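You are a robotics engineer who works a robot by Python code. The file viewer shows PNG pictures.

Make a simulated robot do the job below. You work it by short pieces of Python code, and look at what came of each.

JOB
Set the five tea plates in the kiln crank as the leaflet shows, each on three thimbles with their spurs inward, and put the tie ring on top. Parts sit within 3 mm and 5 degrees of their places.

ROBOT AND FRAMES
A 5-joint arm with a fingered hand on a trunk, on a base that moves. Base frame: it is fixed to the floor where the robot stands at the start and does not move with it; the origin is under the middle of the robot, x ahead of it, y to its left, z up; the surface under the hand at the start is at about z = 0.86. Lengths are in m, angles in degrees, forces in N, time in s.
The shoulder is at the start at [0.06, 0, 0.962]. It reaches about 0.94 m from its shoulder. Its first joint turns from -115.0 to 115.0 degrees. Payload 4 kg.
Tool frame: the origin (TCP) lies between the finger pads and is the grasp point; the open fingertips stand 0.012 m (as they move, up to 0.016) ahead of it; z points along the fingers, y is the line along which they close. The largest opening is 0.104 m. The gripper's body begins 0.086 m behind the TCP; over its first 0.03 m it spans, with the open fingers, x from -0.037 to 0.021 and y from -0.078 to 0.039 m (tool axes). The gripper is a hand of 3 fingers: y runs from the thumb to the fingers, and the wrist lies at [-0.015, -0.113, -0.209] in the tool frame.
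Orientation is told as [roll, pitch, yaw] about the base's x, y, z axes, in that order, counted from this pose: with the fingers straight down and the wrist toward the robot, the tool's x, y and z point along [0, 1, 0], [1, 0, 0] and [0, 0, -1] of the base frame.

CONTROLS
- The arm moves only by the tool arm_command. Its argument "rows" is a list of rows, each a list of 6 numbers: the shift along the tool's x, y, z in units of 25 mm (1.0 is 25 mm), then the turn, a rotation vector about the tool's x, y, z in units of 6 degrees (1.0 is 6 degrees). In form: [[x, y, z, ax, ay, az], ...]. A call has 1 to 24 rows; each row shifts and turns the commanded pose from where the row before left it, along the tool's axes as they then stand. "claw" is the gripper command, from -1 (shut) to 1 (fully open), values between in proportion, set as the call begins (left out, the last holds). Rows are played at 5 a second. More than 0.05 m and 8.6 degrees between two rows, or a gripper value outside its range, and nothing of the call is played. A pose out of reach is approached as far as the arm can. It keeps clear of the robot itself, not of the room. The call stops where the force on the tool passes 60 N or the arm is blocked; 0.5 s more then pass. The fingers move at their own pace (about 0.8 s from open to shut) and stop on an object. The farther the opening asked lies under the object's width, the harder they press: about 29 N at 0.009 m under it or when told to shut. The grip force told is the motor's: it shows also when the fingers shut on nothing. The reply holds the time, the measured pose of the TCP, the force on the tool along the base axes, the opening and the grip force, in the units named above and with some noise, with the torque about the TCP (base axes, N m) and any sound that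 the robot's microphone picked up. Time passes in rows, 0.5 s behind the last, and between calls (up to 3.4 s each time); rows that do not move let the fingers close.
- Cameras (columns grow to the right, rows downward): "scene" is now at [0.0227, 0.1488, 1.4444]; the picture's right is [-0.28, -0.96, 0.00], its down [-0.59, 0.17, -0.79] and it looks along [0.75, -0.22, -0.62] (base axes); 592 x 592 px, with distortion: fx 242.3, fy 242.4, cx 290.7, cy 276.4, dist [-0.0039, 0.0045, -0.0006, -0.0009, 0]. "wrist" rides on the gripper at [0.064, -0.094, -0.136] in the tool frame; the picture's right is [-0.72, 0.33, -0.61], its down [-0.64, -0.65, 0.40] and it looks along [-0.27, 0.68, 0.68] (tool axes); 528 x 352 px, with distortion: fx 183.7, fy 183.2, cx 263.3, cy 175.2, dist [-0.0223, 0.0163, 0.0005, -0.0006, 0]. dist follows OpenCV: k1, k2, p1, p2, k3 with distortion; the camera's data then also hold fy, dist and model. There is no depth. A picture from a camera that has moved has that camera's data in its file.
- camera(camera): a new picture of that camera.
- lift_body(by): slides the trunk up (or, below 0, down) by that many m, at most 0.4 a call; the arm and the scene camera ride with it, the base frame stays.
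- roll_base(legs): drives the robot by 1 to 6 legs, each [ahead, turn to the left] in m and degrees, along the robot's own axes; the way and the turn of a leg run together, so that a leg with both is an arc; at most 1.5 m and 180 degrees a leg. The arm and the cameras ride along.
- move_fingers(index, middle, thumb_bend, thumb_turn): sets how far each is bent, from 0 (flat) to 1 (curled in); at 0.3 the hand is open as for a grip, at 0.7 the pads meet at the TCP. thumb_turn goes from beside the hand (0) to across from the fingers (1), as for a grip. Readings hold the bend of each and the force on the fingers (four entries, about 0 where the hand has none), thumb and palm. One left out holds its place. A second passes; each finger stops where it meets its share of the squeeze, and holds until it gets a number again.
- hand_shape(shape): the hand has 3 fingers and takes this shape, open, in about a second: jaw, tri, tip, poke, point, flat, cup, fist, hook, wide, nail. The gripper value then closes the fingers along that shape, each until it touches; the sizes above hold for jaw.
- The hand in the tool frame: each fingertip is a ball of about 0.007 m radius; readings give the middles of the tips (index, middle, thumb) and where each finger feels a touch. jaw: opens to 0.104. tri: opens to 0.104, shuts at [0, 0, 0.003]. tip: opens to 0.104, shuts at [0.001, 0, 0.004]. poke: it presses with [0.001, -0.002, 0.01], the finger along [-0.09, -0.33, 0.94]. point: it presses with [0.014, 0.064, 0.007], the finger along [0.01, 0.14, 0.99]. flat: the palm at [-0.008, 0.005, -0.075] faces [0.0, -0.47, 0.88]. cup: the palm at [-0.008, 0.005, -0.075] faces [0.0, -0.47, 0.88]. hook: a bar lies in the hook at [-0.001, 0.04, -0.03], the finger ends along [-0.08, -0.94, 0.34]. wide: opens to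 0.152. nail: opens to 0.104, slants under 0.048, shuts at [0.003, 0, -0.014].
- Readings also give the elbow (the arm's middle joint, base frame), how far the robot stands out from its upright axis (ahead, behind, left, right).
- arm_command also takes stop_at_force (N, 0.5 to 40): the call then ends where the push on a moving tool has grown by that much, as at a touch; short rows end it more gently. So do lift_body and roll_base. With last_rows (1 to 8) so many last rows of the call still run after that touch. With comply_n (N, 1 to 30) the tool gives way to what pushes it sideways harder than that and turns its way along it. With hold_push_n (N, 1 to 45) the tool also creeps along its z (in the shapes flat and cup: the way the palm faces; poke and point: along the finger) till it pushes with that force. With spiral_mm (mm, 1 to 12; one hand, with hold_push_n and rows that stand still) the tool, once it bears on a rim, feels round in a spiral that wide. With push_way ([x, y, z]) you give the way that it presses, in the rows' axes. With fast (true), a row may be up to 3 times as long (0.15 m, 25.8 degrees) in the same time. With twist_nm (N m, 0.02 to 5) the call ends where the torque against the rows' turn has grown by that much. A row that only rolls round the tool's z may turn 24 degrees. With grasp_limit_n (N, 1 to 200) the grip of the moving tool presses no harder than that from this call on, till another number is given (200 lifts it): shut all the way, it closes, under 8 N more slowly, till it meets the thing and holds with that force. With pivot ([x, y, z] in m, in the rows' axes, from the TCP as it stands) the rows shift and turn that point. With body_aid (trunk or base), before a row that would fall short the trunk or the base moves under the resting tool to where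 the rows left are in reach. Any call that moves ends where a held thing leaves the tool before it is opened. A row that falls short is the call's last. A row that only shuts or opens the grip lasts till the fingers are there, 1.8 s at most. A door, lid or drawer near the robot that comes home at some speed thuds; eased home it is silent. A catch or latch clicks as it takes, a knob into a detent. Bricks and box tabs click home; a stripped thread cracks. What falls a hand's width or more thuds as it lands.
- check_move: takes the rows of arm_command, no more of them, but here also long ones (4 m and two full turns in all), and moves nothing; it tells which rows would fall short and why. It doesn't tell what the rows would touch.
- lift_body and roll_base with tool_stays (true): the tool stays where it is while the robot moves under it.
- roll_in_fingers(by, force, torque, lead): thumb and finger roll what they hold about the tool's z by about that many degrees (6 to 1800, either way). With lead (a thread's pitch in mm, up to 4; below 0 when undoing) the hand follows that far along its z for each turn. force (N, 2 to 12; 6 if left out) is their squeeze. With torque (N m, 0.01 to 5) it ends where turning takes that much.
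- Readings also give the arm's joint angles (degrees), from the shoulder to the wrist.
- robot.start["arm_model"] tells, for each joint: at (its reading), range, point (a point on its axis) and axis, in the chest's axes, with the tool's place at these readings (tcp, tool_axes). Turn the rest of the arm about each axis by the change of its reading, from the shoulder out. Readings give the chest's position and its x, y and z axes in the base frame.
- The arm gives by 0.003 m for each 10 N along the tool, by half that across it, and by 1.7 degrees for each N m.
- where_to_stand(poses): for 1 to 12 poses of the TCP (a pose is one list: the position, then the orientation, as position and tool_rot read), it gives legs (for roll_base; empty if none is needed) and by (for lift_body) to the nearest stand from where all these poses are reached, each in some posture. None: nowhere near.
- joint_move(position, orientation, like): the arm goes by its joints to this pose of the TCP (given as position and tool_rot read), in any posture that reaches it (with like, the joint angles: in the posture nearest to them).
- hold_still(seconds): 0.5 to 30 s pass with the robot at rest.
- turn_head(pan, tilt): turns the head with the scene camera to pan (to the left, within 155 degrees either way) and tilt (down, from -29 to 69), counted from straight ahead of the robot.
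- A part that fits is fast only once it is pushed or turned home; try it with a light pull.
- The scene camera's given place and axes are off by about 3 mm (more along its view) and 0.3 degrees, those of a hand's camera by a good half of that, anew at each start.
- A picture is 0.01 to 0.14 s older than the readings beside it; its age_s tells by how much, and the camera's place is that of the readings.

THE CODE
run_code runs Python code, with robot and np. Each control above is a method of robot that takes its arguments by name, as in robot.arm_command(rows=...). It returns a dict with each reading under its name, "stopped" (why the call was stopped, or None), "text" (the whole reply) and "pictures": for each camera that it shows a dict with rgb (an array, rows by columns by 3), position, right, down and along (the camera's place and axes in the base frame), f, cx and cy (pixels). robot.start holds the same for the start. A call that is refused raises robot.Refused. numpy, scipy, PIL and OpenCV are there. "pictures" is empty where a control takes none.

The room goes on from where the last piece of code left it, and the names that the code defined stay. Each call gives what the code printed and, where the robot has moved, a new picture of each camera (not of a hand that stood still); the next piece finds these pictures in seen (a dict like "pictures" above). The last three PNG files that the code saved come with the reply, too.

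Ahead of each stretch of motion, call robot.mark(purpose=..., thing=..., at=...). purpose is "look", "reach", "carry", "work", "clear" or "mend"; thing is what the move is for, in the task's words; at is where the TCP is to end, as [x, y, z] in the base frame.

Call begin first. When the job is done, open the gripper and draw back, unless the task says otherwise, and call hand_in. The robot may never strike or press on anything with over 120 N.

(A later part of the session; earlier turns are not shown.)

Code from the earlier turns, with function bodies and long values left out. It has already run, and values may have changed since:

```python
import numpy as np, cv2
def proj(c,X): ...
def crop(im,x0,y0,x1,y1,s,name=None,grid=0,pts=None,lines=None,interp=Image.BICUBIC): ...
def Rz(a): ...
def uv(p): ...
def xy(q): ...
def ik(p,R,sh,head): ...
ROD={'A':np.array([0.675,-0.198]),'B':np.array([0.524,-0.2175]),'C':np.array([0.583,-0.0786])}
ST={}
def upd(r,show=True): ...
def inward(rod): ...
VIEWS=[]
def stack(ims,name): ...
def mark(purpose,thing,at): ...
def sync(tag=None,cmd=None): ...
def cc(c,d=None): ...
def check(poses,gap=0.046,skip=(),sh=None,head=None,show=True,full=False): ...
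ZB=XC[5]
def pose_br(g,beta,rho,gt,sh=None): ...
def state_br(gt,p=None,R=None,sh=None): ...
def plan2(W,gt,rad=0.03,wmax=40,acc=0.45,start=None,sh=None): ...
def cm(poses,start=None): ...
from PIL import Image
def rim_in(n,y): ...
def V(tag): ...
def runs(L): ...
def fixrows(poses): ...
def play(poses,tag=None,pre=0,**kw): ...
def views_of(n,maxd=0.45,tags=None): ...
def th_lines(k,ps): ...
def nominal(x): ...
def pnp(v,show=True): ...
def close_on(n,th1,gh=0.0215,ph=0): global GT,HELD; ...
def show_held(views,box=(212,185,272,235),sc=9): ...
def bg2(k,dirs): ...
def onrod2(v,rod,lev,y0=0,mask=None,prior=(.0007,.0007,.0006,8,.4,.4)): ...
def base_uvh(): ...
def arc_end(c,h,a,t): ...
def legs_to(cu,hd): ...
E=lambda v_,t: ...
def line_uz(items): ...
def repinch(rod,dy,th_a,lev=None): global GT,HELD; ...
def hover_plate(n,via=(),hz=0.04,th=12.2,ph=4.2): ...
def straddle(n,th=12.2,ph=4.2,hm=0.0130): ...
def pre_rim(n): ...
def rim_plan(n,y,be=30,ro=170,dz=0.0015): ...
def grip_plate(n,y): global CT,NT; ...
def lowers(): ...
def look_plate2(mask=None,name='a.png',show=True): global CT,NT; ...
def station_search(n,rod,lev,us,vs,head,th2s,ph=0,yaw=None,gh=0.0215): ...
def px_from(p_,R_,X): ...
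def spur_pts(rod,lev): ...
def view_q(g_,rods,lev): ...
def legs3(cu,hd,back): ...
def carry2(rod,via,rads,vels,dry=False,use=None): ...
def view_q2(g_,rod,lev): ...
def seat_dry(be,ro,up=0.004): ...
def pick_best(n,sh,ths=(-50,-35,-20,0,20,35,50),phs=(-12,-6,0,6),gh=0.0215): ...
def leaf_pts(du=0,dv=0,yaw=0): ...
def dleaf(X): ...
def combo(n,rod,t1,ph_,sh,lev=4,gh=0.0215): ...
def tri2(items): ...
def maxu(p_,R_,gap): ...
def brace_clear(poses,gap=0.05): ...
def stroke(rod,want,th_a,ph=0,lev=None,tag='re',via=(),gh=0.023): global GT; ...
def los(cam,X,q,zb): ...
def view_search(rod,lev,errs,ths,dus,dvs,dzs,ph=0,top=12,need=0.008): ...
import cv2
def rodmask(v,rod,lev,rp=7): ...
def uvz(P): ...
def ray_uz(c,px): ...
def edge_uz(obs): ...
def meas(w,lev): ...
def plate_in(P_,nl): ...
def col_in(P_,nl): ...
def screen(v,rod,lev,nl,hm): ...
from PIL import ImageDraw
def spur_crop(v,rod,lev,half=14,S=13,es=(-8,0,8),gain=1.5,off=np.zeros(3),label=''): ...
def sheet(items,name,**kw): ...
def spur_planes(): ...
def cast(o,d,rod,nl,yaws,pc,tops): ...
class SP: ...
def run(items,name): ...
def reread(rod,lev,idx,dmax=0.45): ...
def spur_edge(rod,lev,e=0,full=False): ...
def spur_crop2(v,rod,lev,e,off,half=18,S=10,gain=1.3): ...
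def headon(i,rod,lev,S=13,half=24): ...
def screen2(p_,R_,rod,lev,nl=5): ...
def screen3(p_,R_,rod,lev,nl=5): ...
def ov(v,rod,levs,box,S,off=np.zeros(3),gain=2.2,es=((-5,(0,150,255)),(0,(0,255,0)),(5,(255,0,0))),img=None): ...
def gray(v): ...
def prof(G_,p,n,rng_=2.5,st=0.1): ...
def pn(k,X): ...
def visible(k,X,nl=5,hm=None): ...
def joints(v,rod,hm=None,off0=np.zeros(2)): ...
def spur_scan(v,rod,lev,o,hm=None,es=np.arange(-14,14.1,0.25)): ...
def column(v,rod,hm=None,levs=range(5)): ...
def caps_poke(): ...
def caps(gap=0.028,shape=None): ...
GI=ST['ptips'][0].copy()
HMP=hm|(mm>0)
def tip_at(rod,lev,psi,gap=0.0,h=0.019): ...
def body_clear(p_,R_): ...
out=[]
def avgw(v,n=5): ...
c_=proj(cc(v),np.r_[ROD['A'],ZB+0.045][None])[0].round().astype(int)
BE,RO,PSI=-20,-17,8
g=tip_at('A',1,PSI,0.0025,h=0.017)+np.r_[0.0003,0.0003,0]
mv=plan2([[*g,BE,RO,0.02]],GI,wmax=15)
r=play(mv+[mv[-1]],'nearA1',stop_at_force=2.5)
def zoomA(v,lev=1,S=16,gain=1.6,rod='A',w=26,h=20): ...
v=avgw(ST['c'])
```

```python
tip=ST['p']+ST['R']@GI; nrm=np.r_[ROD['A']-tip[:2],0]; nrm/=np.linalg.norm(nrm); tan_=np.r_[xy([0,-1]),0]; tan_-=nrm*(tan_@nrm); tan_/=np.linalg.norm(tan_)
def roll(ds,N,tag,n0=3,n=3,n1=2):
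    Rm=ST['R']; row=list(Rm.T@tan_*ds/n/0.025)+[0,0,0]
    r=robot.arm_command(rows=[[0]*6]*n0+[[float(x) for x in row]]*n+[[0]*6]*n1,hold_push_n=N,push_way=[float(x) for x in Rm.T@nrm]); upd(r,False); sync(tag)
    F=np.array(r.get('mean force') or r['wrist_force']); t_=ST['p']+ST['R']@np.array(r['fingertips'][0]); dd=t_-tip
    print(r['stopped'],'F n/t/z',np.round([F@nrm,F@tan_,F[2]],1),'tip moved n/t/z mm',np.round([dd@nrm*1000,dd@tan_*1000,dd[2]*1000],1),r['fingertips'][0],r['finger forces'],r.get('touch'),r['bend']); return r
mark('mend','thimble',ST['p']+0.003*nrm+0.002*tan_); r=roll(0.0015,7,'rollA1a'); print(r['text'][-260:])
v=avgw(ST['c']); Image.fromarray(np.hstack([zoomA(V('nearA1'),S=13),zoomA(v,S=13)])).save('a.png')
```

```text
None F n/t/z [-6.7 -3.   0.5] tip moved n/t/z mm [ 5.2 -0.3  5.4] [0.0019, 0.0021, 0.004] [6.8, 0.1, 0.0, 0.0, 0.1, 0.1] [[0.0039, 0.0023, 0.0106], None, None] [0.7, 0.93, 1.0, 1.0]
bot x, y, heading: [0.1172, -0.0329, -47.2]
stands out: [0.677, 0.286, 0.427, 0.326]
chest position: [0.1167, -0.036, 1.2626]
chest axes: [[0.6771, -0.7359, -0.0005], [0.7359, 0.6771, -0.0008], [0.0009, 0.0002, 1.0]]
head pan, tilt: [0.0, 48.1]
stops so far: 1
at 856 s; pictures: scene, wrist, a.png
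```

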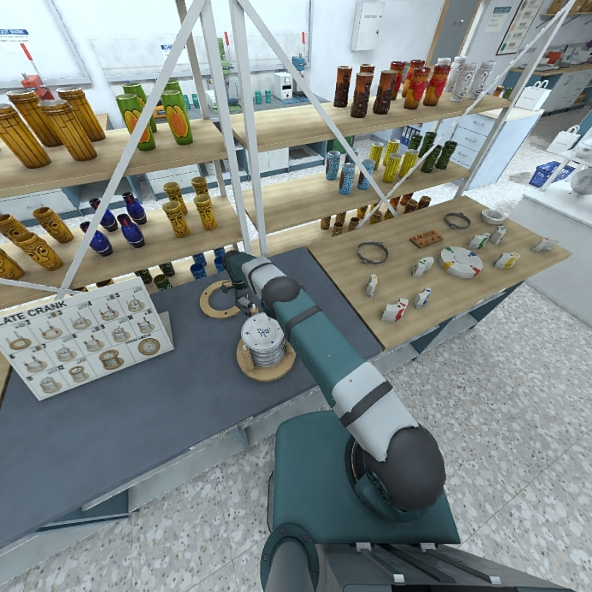

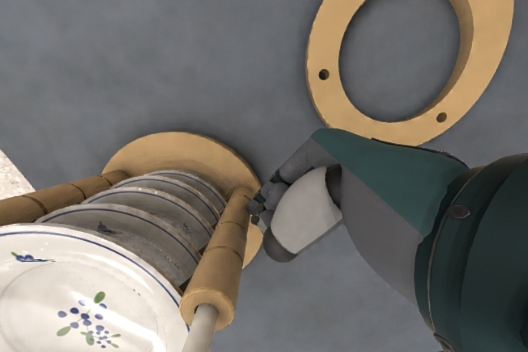

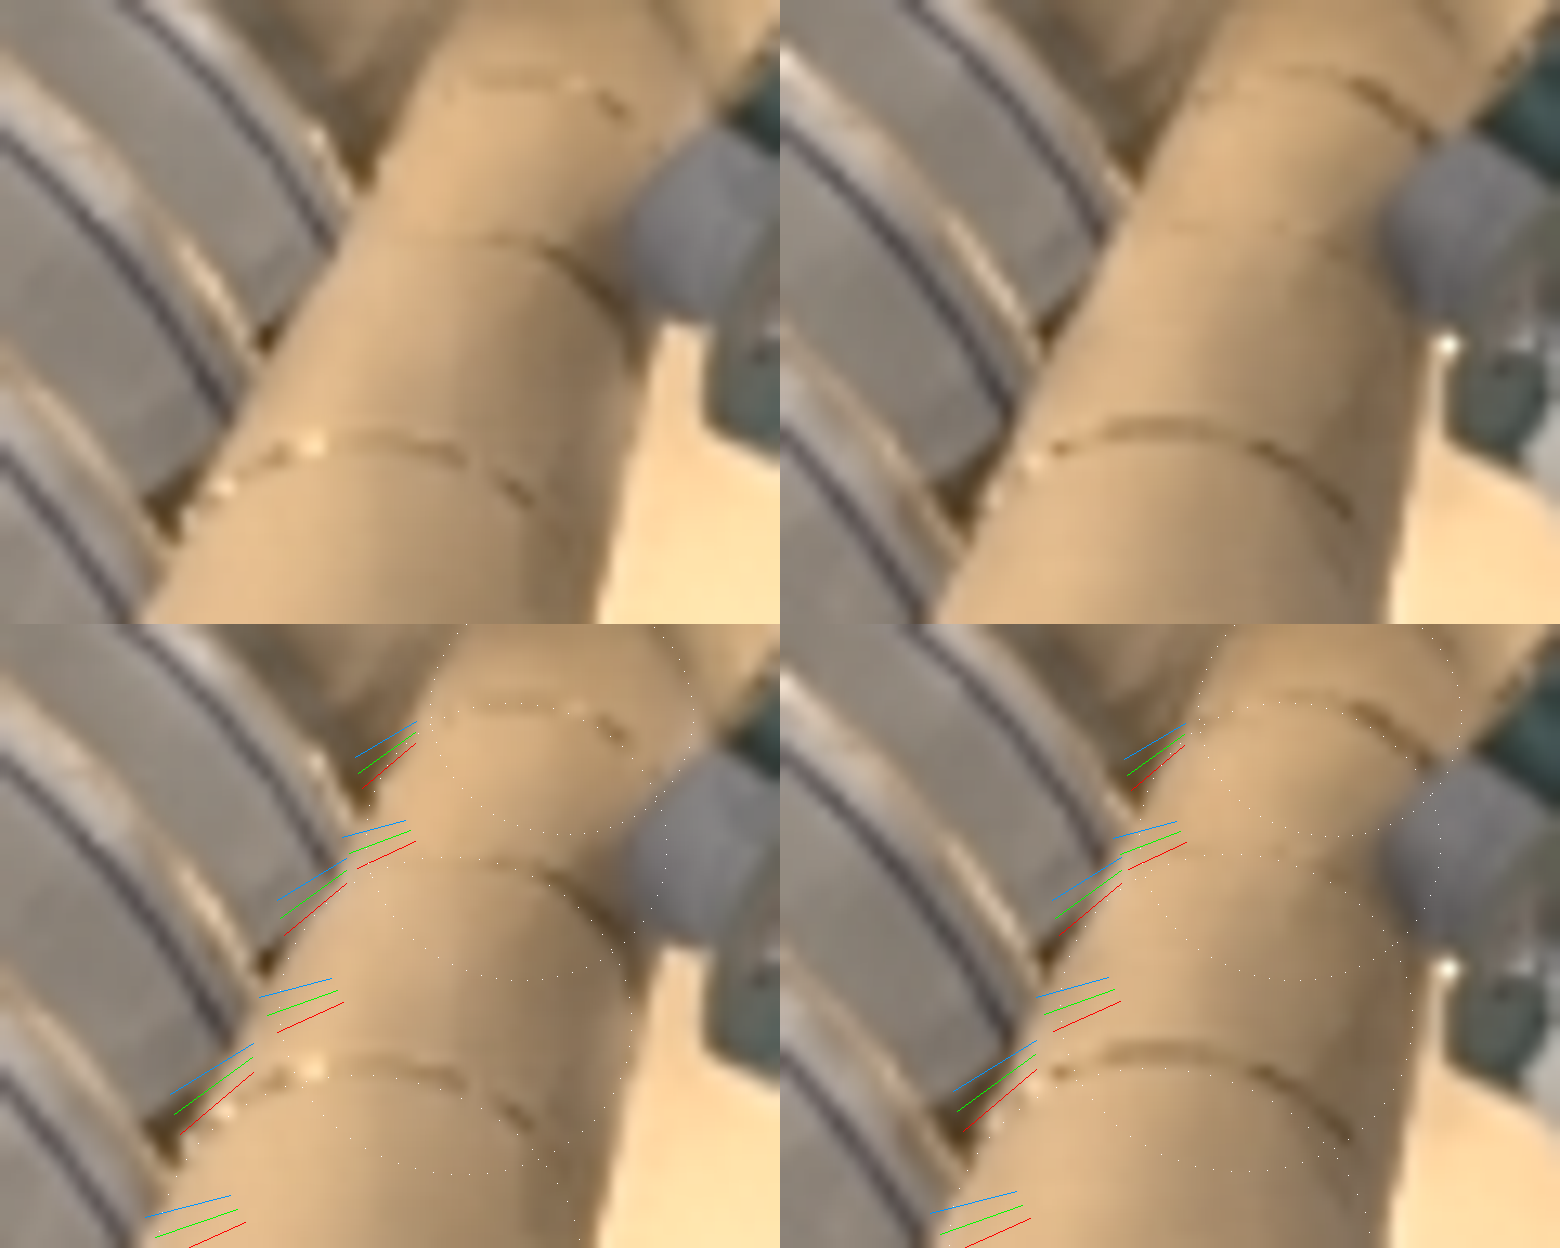

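```python
r=roll(0.0015,8,'rollA1b',n0=1)
v=avgw(ST['c']); Image.fromarray(np.hstack([zoomA(V('rollA1a'),S=13),zoomA(v,S=13)])).save('a.png')
```

```text
None F n/t/z [-7.2 -2.5 -0.8] tip moved n/t/z mm [5.7 1.5 6.7] [0.0017, 0.0011, 0.0027] [9.0, 0.0, 0.0, 0.0, 0.0, 0.1] [[0.0041, 0.0012, 0.0089], None, None] [0.71, 0.93, 1.0, 1.0]
at 857 s; pictures: scene, wrist, a.png
```

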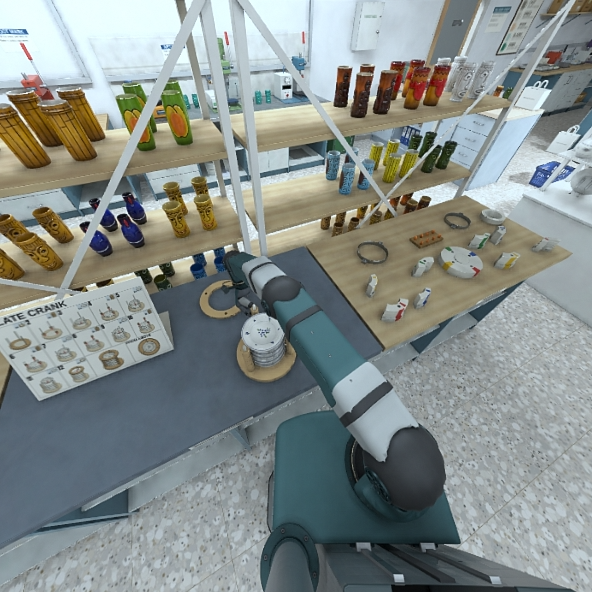

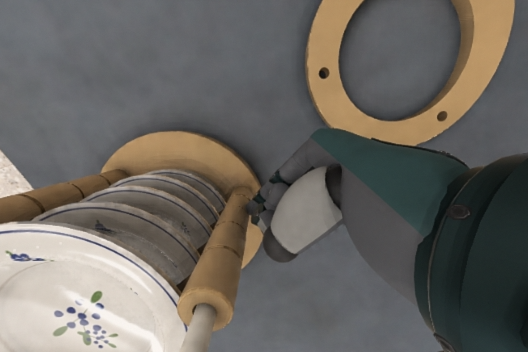

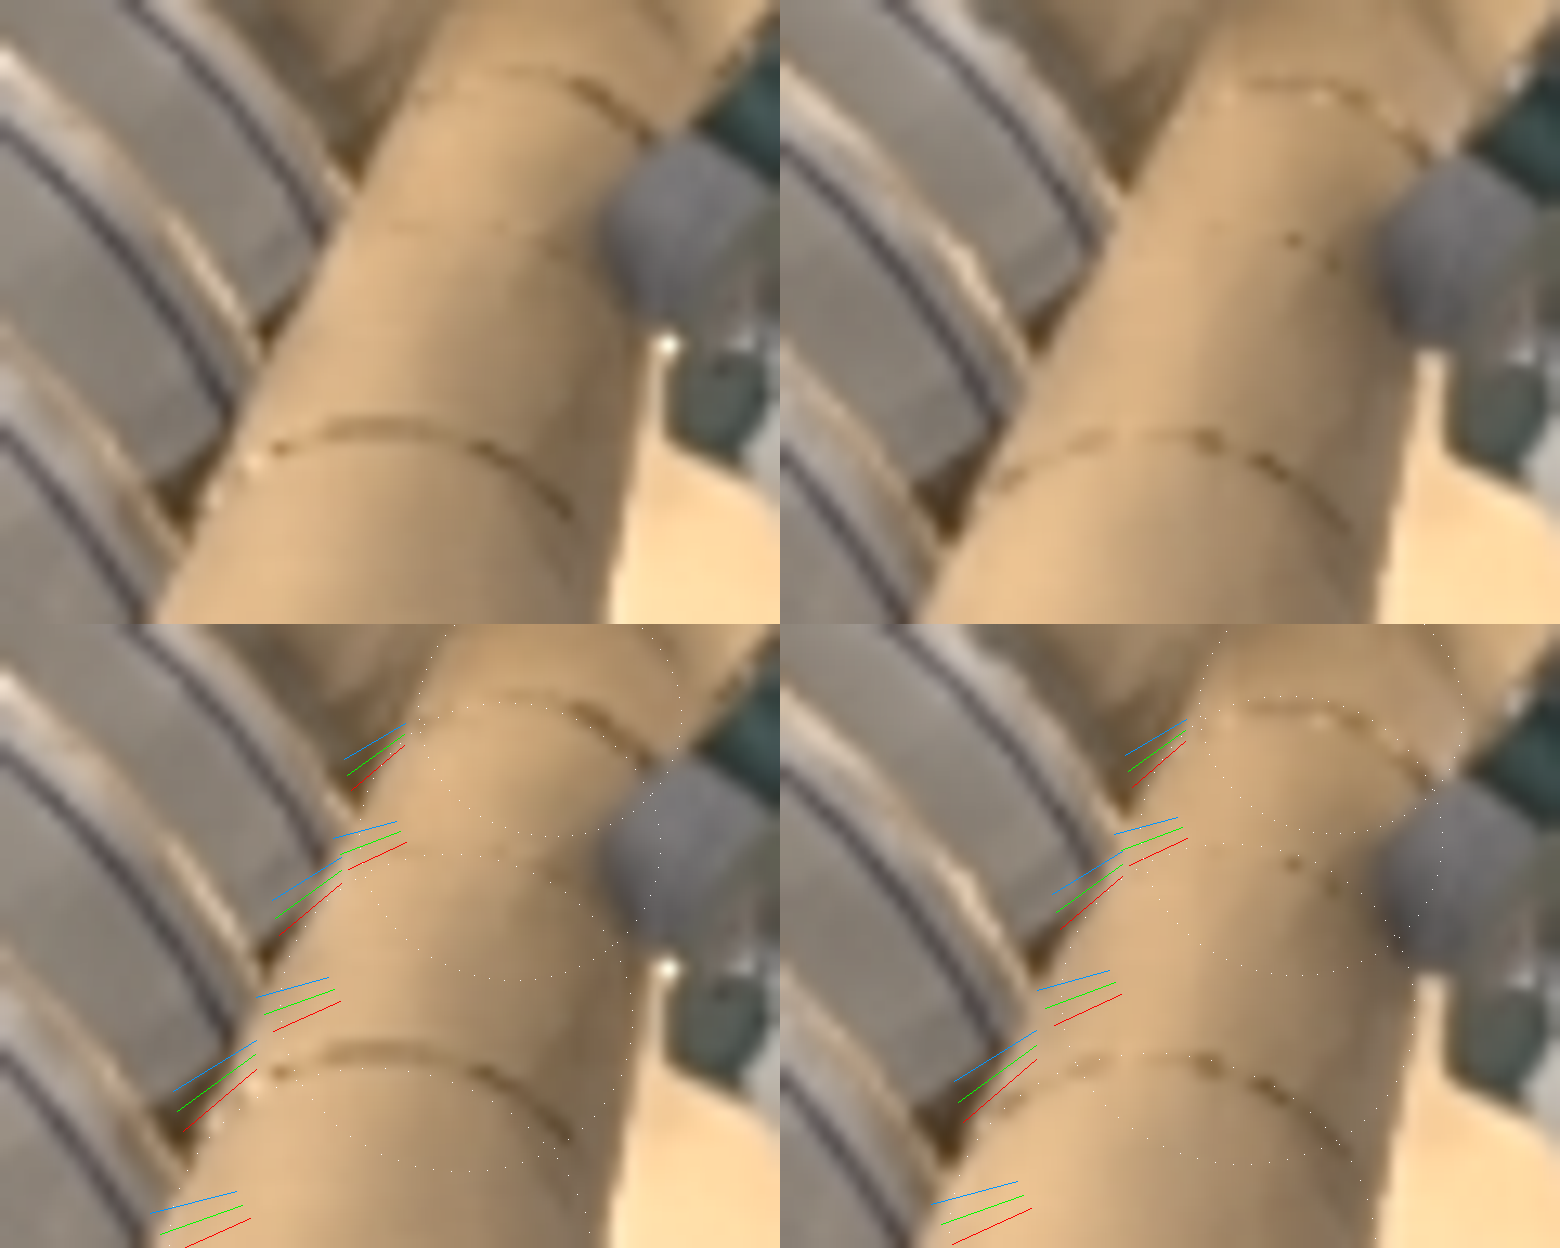

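```python
def unwarp(v,rod,lev,half=0.012,px=0.00006,h=0.0095):
    """picture resampled on the level plane of the spur's lower edge; x = along the spur (inward), y = to its left"""
    k=cc(v); a=np.radians(inward(rod)); ex=np.array([np.cos(a),np.sin(a),0]); ey=np.array([-np.sin(a),np.cos(a),0]); o=np.r_[ROD[rod],ZB+0.03*lev+h]
    xs=np.arange(0.004,0.030,px); ys=np.arange(0.008,-0.016,-px); X,Y=np.meshgrid(xs,ys); P_=o+X[...,None]*ex+Y[...,None]*ey
    p=proj(k,P_.reshape(-1,3)).reshape(*X.shape,2).astype(np.float32); im=cv2.remap(v.get('avg',v['rgb']).astype(np.float32),p[...,0],p[...,1],cv2.INTER_CUBIC); im*=150/np.median(im[:,-60:])
    pim=Image.fromarray(np.clip(im,0,255).astype(np.uint8)); dr=ImageDraw.Draw(pim); cam=np.array(k['position']); side=np.sign((cam-o)@ey)
    for e,col in ((-5,(0,150,255)),(0,(0,255,0)),(5,(255,0,0))):
        E_=np.array([[0.011,side*0.0056,0.007],[0.029,side*0.002,0.0124]]); E_=(E_[0]+np.linspace(0.05,0.75,9)[:,None]*(E_[1]-E_[0]))@Rz(inward(rod)+e).T+o-[0,0,h]; Q=cam+(E_-cam)*((o[2]-cam[2])/(E_[:,2]-cam[2]))[:,None]-o
        for q_ in Q: x_,y_=(q_@ex-0.004)/px,(0.008-q_@ey)/px; dr.ellipse([x_-1,y_-1,x_+1,y_+1],fill=col)
    dr.text((3,3),f"{rod}{lev} {v['tag']}",fill=(255,0,0)); return np.array(pim)
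tags=('nearA1','rollA1a','rollA1b')
Image.fromarray(np.vstack([np.hstack([unwarp(V(t),'A',l) for t in tags]) for l in (0,1,2)])).save('a.png')
for t in tags:
    for l in (1,2):
        v=dict(V(t)); v['rgb']=v['avg']; sp=SP(v,'A',l,5); x,sd,rms=sp.solve(); print(t,l,round(x[0],1),round(sd[0],1),(uv(x[1:3])*1000).round(1),round(x[3]*1000,1),(uv(x[4:6])*1000).round(1),round(rms,1))
```

```text
nearA1 1 8.1 0.8 [ 0.3 -0.4] -0.1 [-0.8 -0. ] 2.3
nearA1 2 -1.6 0.8 [ 0.3 -0.2] -0.5 [1.2 0.1] 2.0
rollA1a 1 6.4 0.7 [ 0.1 -0.5] -0.1 [-0.6  0.1] 2.3
rollA1a 2 -2.3 0.8 [ 0.1 -0.3] -0.5 [ 1.5 -0.1] 2.0
rollA1b 1 5.1 0.9 [ 0.5 -0.4] 0.1 [0.1 0.2] 2.3
rollA1b 2 -1.2 0.7 [ 0.2 -0.5] -0.2 [0.1 0.5] 2.2
at 857 s; pictures: a.png
```

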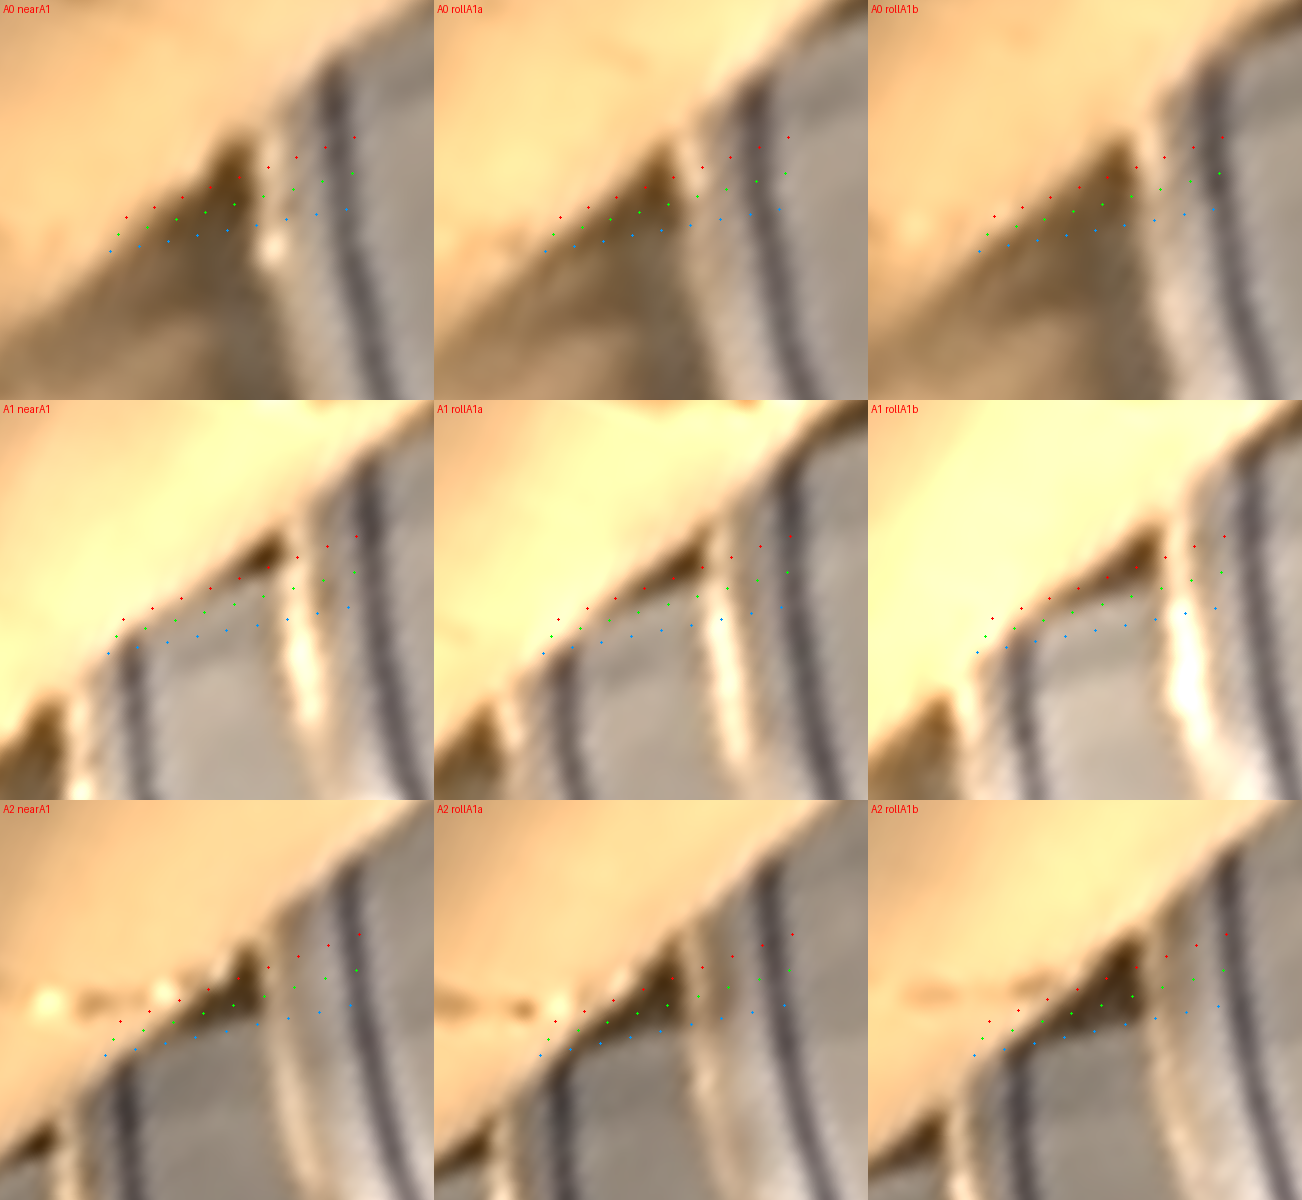

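```python
r=roll(0.0011,8,'rollA1c',n0=0)
v=avgw(ST['c']); tags=('nearA1','rollA1b','rollA1c')
Image.fromarray(np.vstack([np.hstack([unwarp(V(t),'A',l) for t in tags]) for l in (0,1,2)])).save('a.png')
for l in (1,2):
    v=dict(V('rollA1c')); v['rgb']=v['avg']; sp=SP(v,'A',l,5); x,sd,rms=sp.solve(); print(l,round(x[0],1),round(sd[0],1),(uv(x[1:3])*1000).round(1),round(x[3]*1000,1),(uv(x[4:6])*1000).round(1),round(rms,1))
```

```text
None F n/t/z [-8.  -1.7 -0.5] tip moved n/t/z mm [5.8 2.1 7.2] [0.0017, 0.0011, 0.0027] [8.8, 0.0, 0.0, 0.0, 0.1, 0.0] [[0.0037, 0.002, 0.009], None, None] [0.71, 0.93, 1.0, 1.0]
1 0.8 1.0 [ 0.7 -0.6] 0.1 [ 0.2 -0.3] 2.5
2 -5.1 1.1 [ 0.  -1.3] -0.6 [-0.4  0.5] 2.2
at 859 s; pictures: scene, wrist, a.png
```

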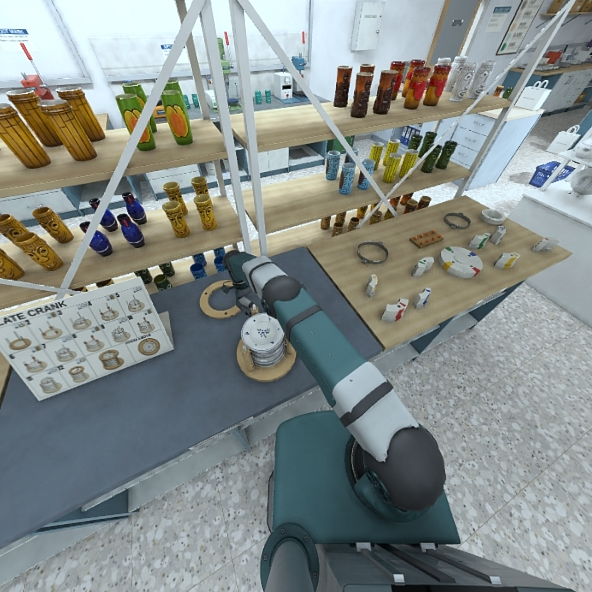

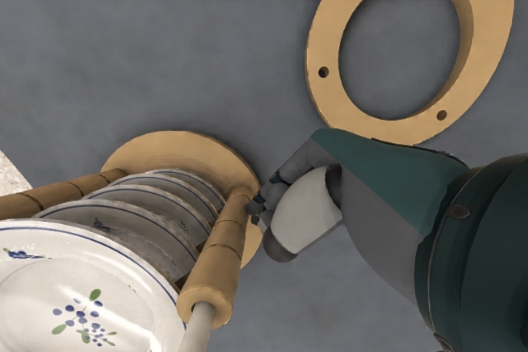

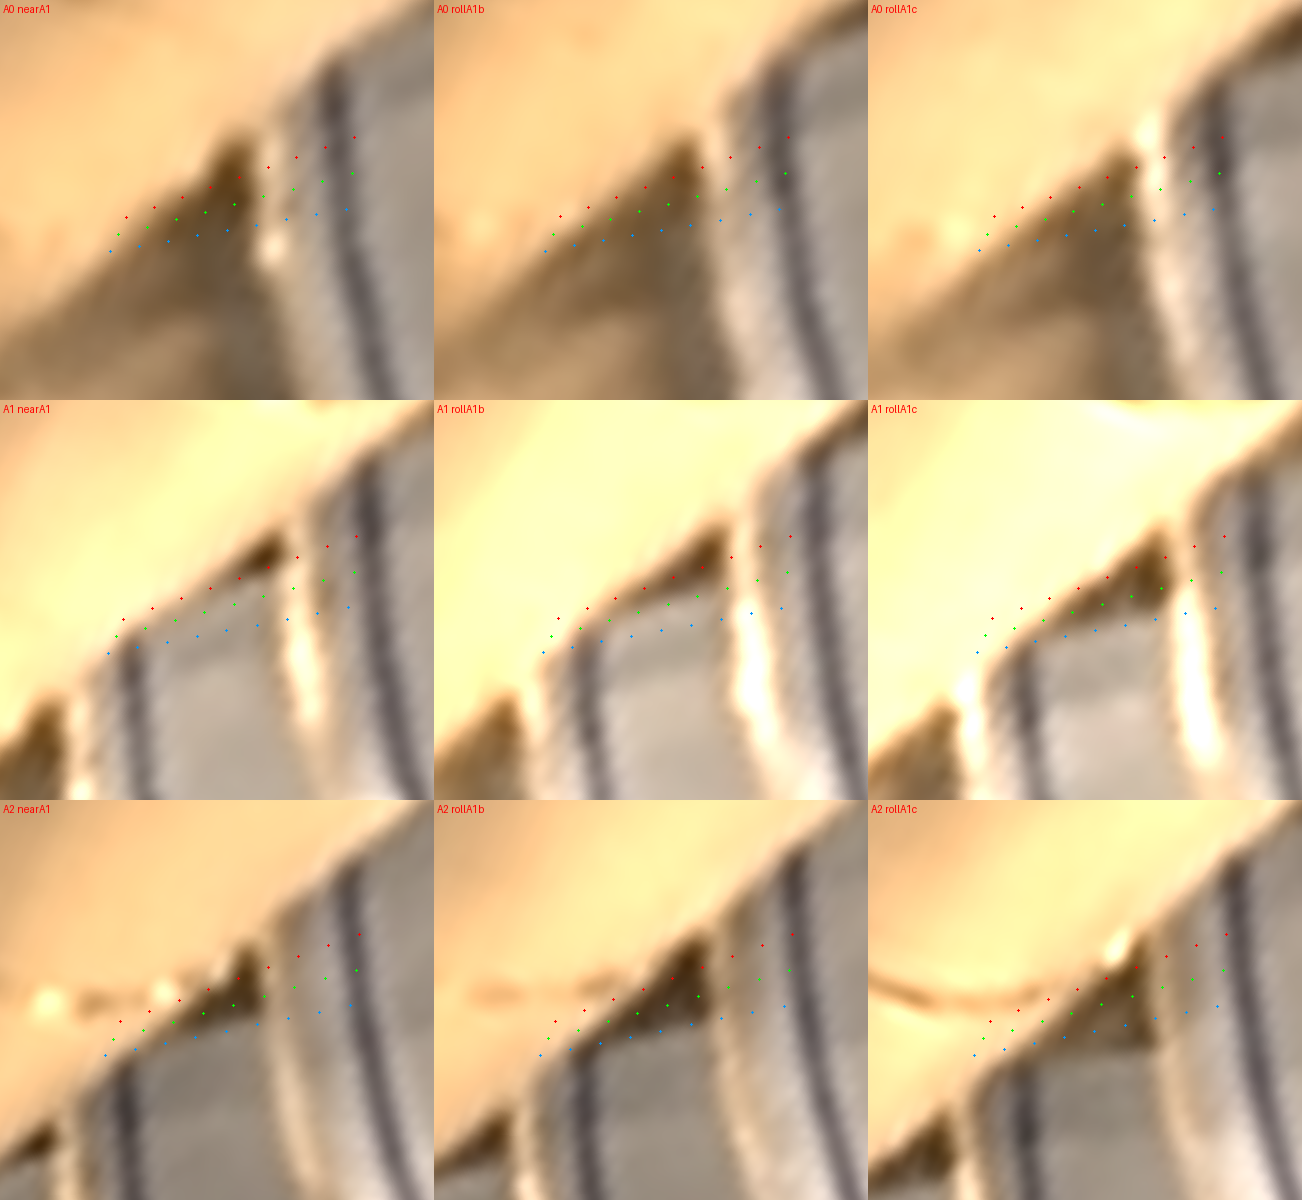

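```python
s=state_br(GI); back=s[:3]-0.008*nrm-0.0015*tan_
mv=plan2([[*back,s[3],s[4],0.015]],GI); r=play(mv+[mv[-1]],'offA1'); print(r['fingertips'],r['bend'],r['finger forces'])
v=avgw(ST['c'])
for t in ('nearA1','rollA1c','offA1'):
    w=V(t); w['use']=['ring']; w['mask']=HMP.copy(); pnp(w)
tags=('nearA1','offA1')
Image.fromarray(np.vstack([np.hstack([cv2.resize(unwarp(V(t),'A',l),None,fx=0.72,fy=0.72) for l in range(5)]) for t in tags])).save('a.png')
for t in tags:
    row=[]
    for l in range(5):
        v=dict(V(t)); v['rgb']=v['avg']; sp=SP(v,'A',l,5); x,sd,rms=sp.solve(); row.append((round(float(x[0]),1),(uv(x[1:3])*1000).round(1).tolist()))
    print(t,row)
```

```text
t 860.1 F [0.1, 0.9, 0.4] gap 0.0 0.1  {'stops so far': 1}
  err mm [-3.1 -0.3 -1.1] deg [-0.02  0.   -0.12]
[[0.0019, -0.001, 0.0017], [-0.0091, -0.0036, -0.0466], [0.0061, -0.0033, -0.0409]] [0.71, 0.93, 1.0, 1.0] [0.1, 0.0, 0.0, 0.0, 0.0, 0.0]
pnp [ 0.3  0.2  0.   0.7  0.2 -0.7] [(72, 0.2)]
pnp [-0.1 -0.1 -0.3 -0.3 -0.   0.2] [(91, 0.15)]
pnp [-0.2  0.4  0.2  0.4  0.1  0.7] [(74, 0.17)]
nearA1 [(-2.8, [0.1, 0.1]), (7.8, [0.3, -0.6]), (-1.7, [0.1, -0.5]), (1.7, [0.2, -0.3]), (5.4, [-0.6, -1.2])]
offA1 [(0.0, [0.3, -0.3]), (0.5, [0.4, -0.5]), (-5.7, [0.2, -0.8]), (-2.7, [0.1, -0.6]), (-0.2, [0.3, -0.6])]
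at 860 s; pictures: scene, wrist, a.png
```

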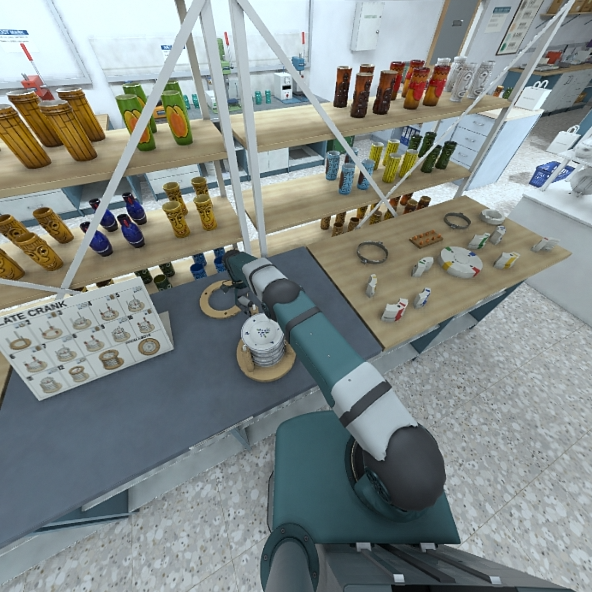

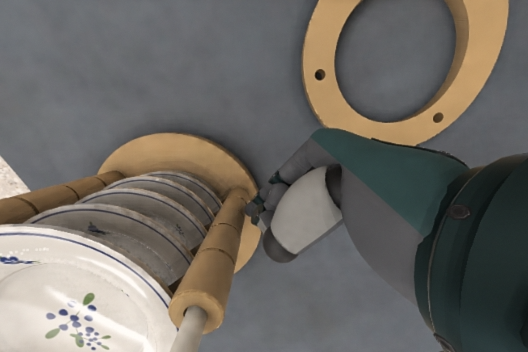

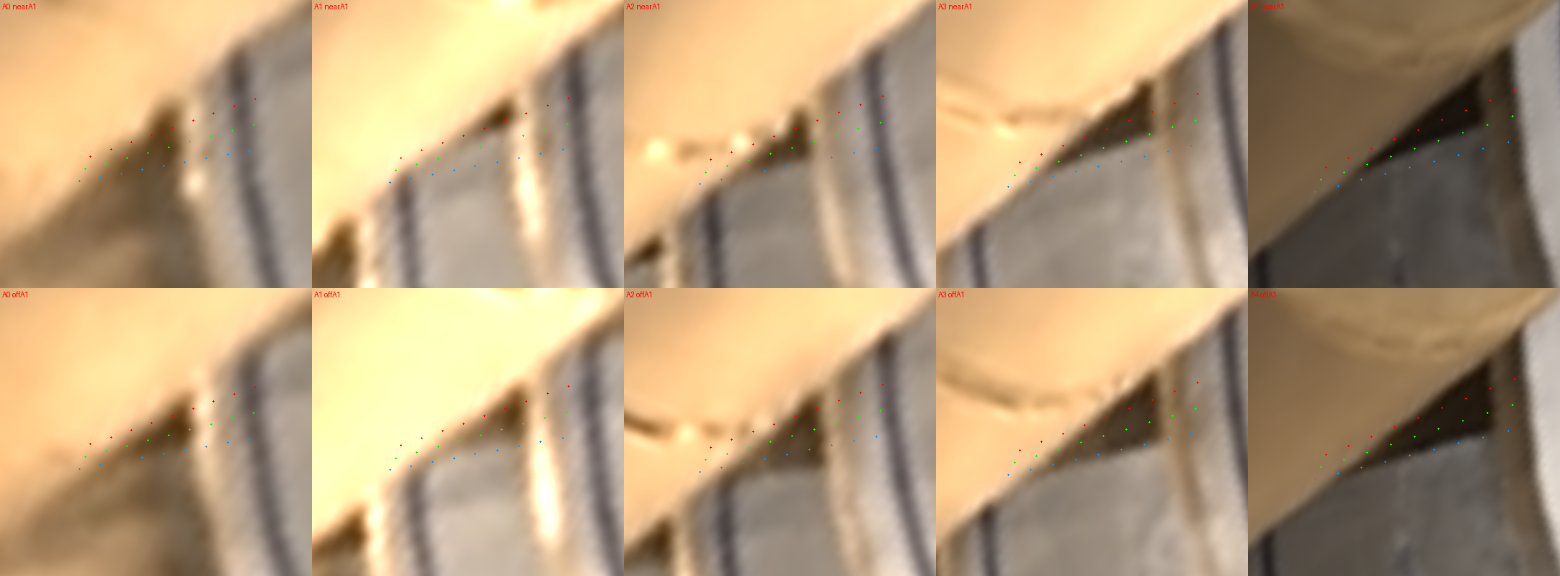

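```python
import time
v=V('offA1'); print(v.keys())
sc=robot.camera(camera='scene')['pictures']['scene']['rgb']
stack([np.array(crop(np.clip(v['avg']*1.6,0,255).astype(np.uint8),0,0,528,352,2))],'a.png')
Image.fromarray(sc).resize((1184,1184),Image.BICUBIC).save('b.png')
GI=np.array([0.0019,-0.001,0.0017])
print(state_br(GI),PSI,BE,RO)
for h in (0.012,0.015,0.017):
    t2=tip_at('A',2,PSI,0.0025,h); p_,R_=pose_br(t2,BE,RO,GI)[:2]; print(h,uvz(t2),body_clear(p_,R_),ik(p_,R_,ST['sh'],ST['head']).keys())
print(uvz(ST['p']+ST['R']@GI))
print([w.get('tag') for w in VIEWS[-14:]])
```

```text
dict_keys(['position', 'right', 'down', 'along', 'f', 'cx', 'cy', 'fy', 'dist', 'model', 'age_s', 'rgb', 'tag', 'p', 'R', 'tips', 'log', 'lev', 'cmd', 'objs', 'raw', 'src', 'fused', 'avg', 'use', 'mask', 'nodisc'])
[  0.692   -0.2088   0.9372 -19.821  -16.9348] 8 -20 -17
0.012 [0.72   0.0688 0.9539] (np.float64(14.0), np.str_('thumb')) dict_keys(['q', 'elbow', 'wrist', 'off'])
0.015 [0.72   0.0688 0.9569] (np.float64(14.0), np.str_('thumb')) dict_keys(['q', 'elbow', 'wrist', 'off'])
0.017 [0.72   0.0688 0.9589] (np.float64(14.0), np.str_('thumb')) dict_keys(['q', 'elbow', 'wrist', 'off'])
[0.7198 0.0656 0.9372]
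['easeP5', 'relP5', 'outP5a', 'outP5b', 'ringSt', 'inspA1', 'inspA2', 'pokeA', 'preA1', 'nearA1', 'rollA1a', 'rollA1b', 'rollA1c', 'offA1']
at 860 s; pictures: a.png, b.png
```

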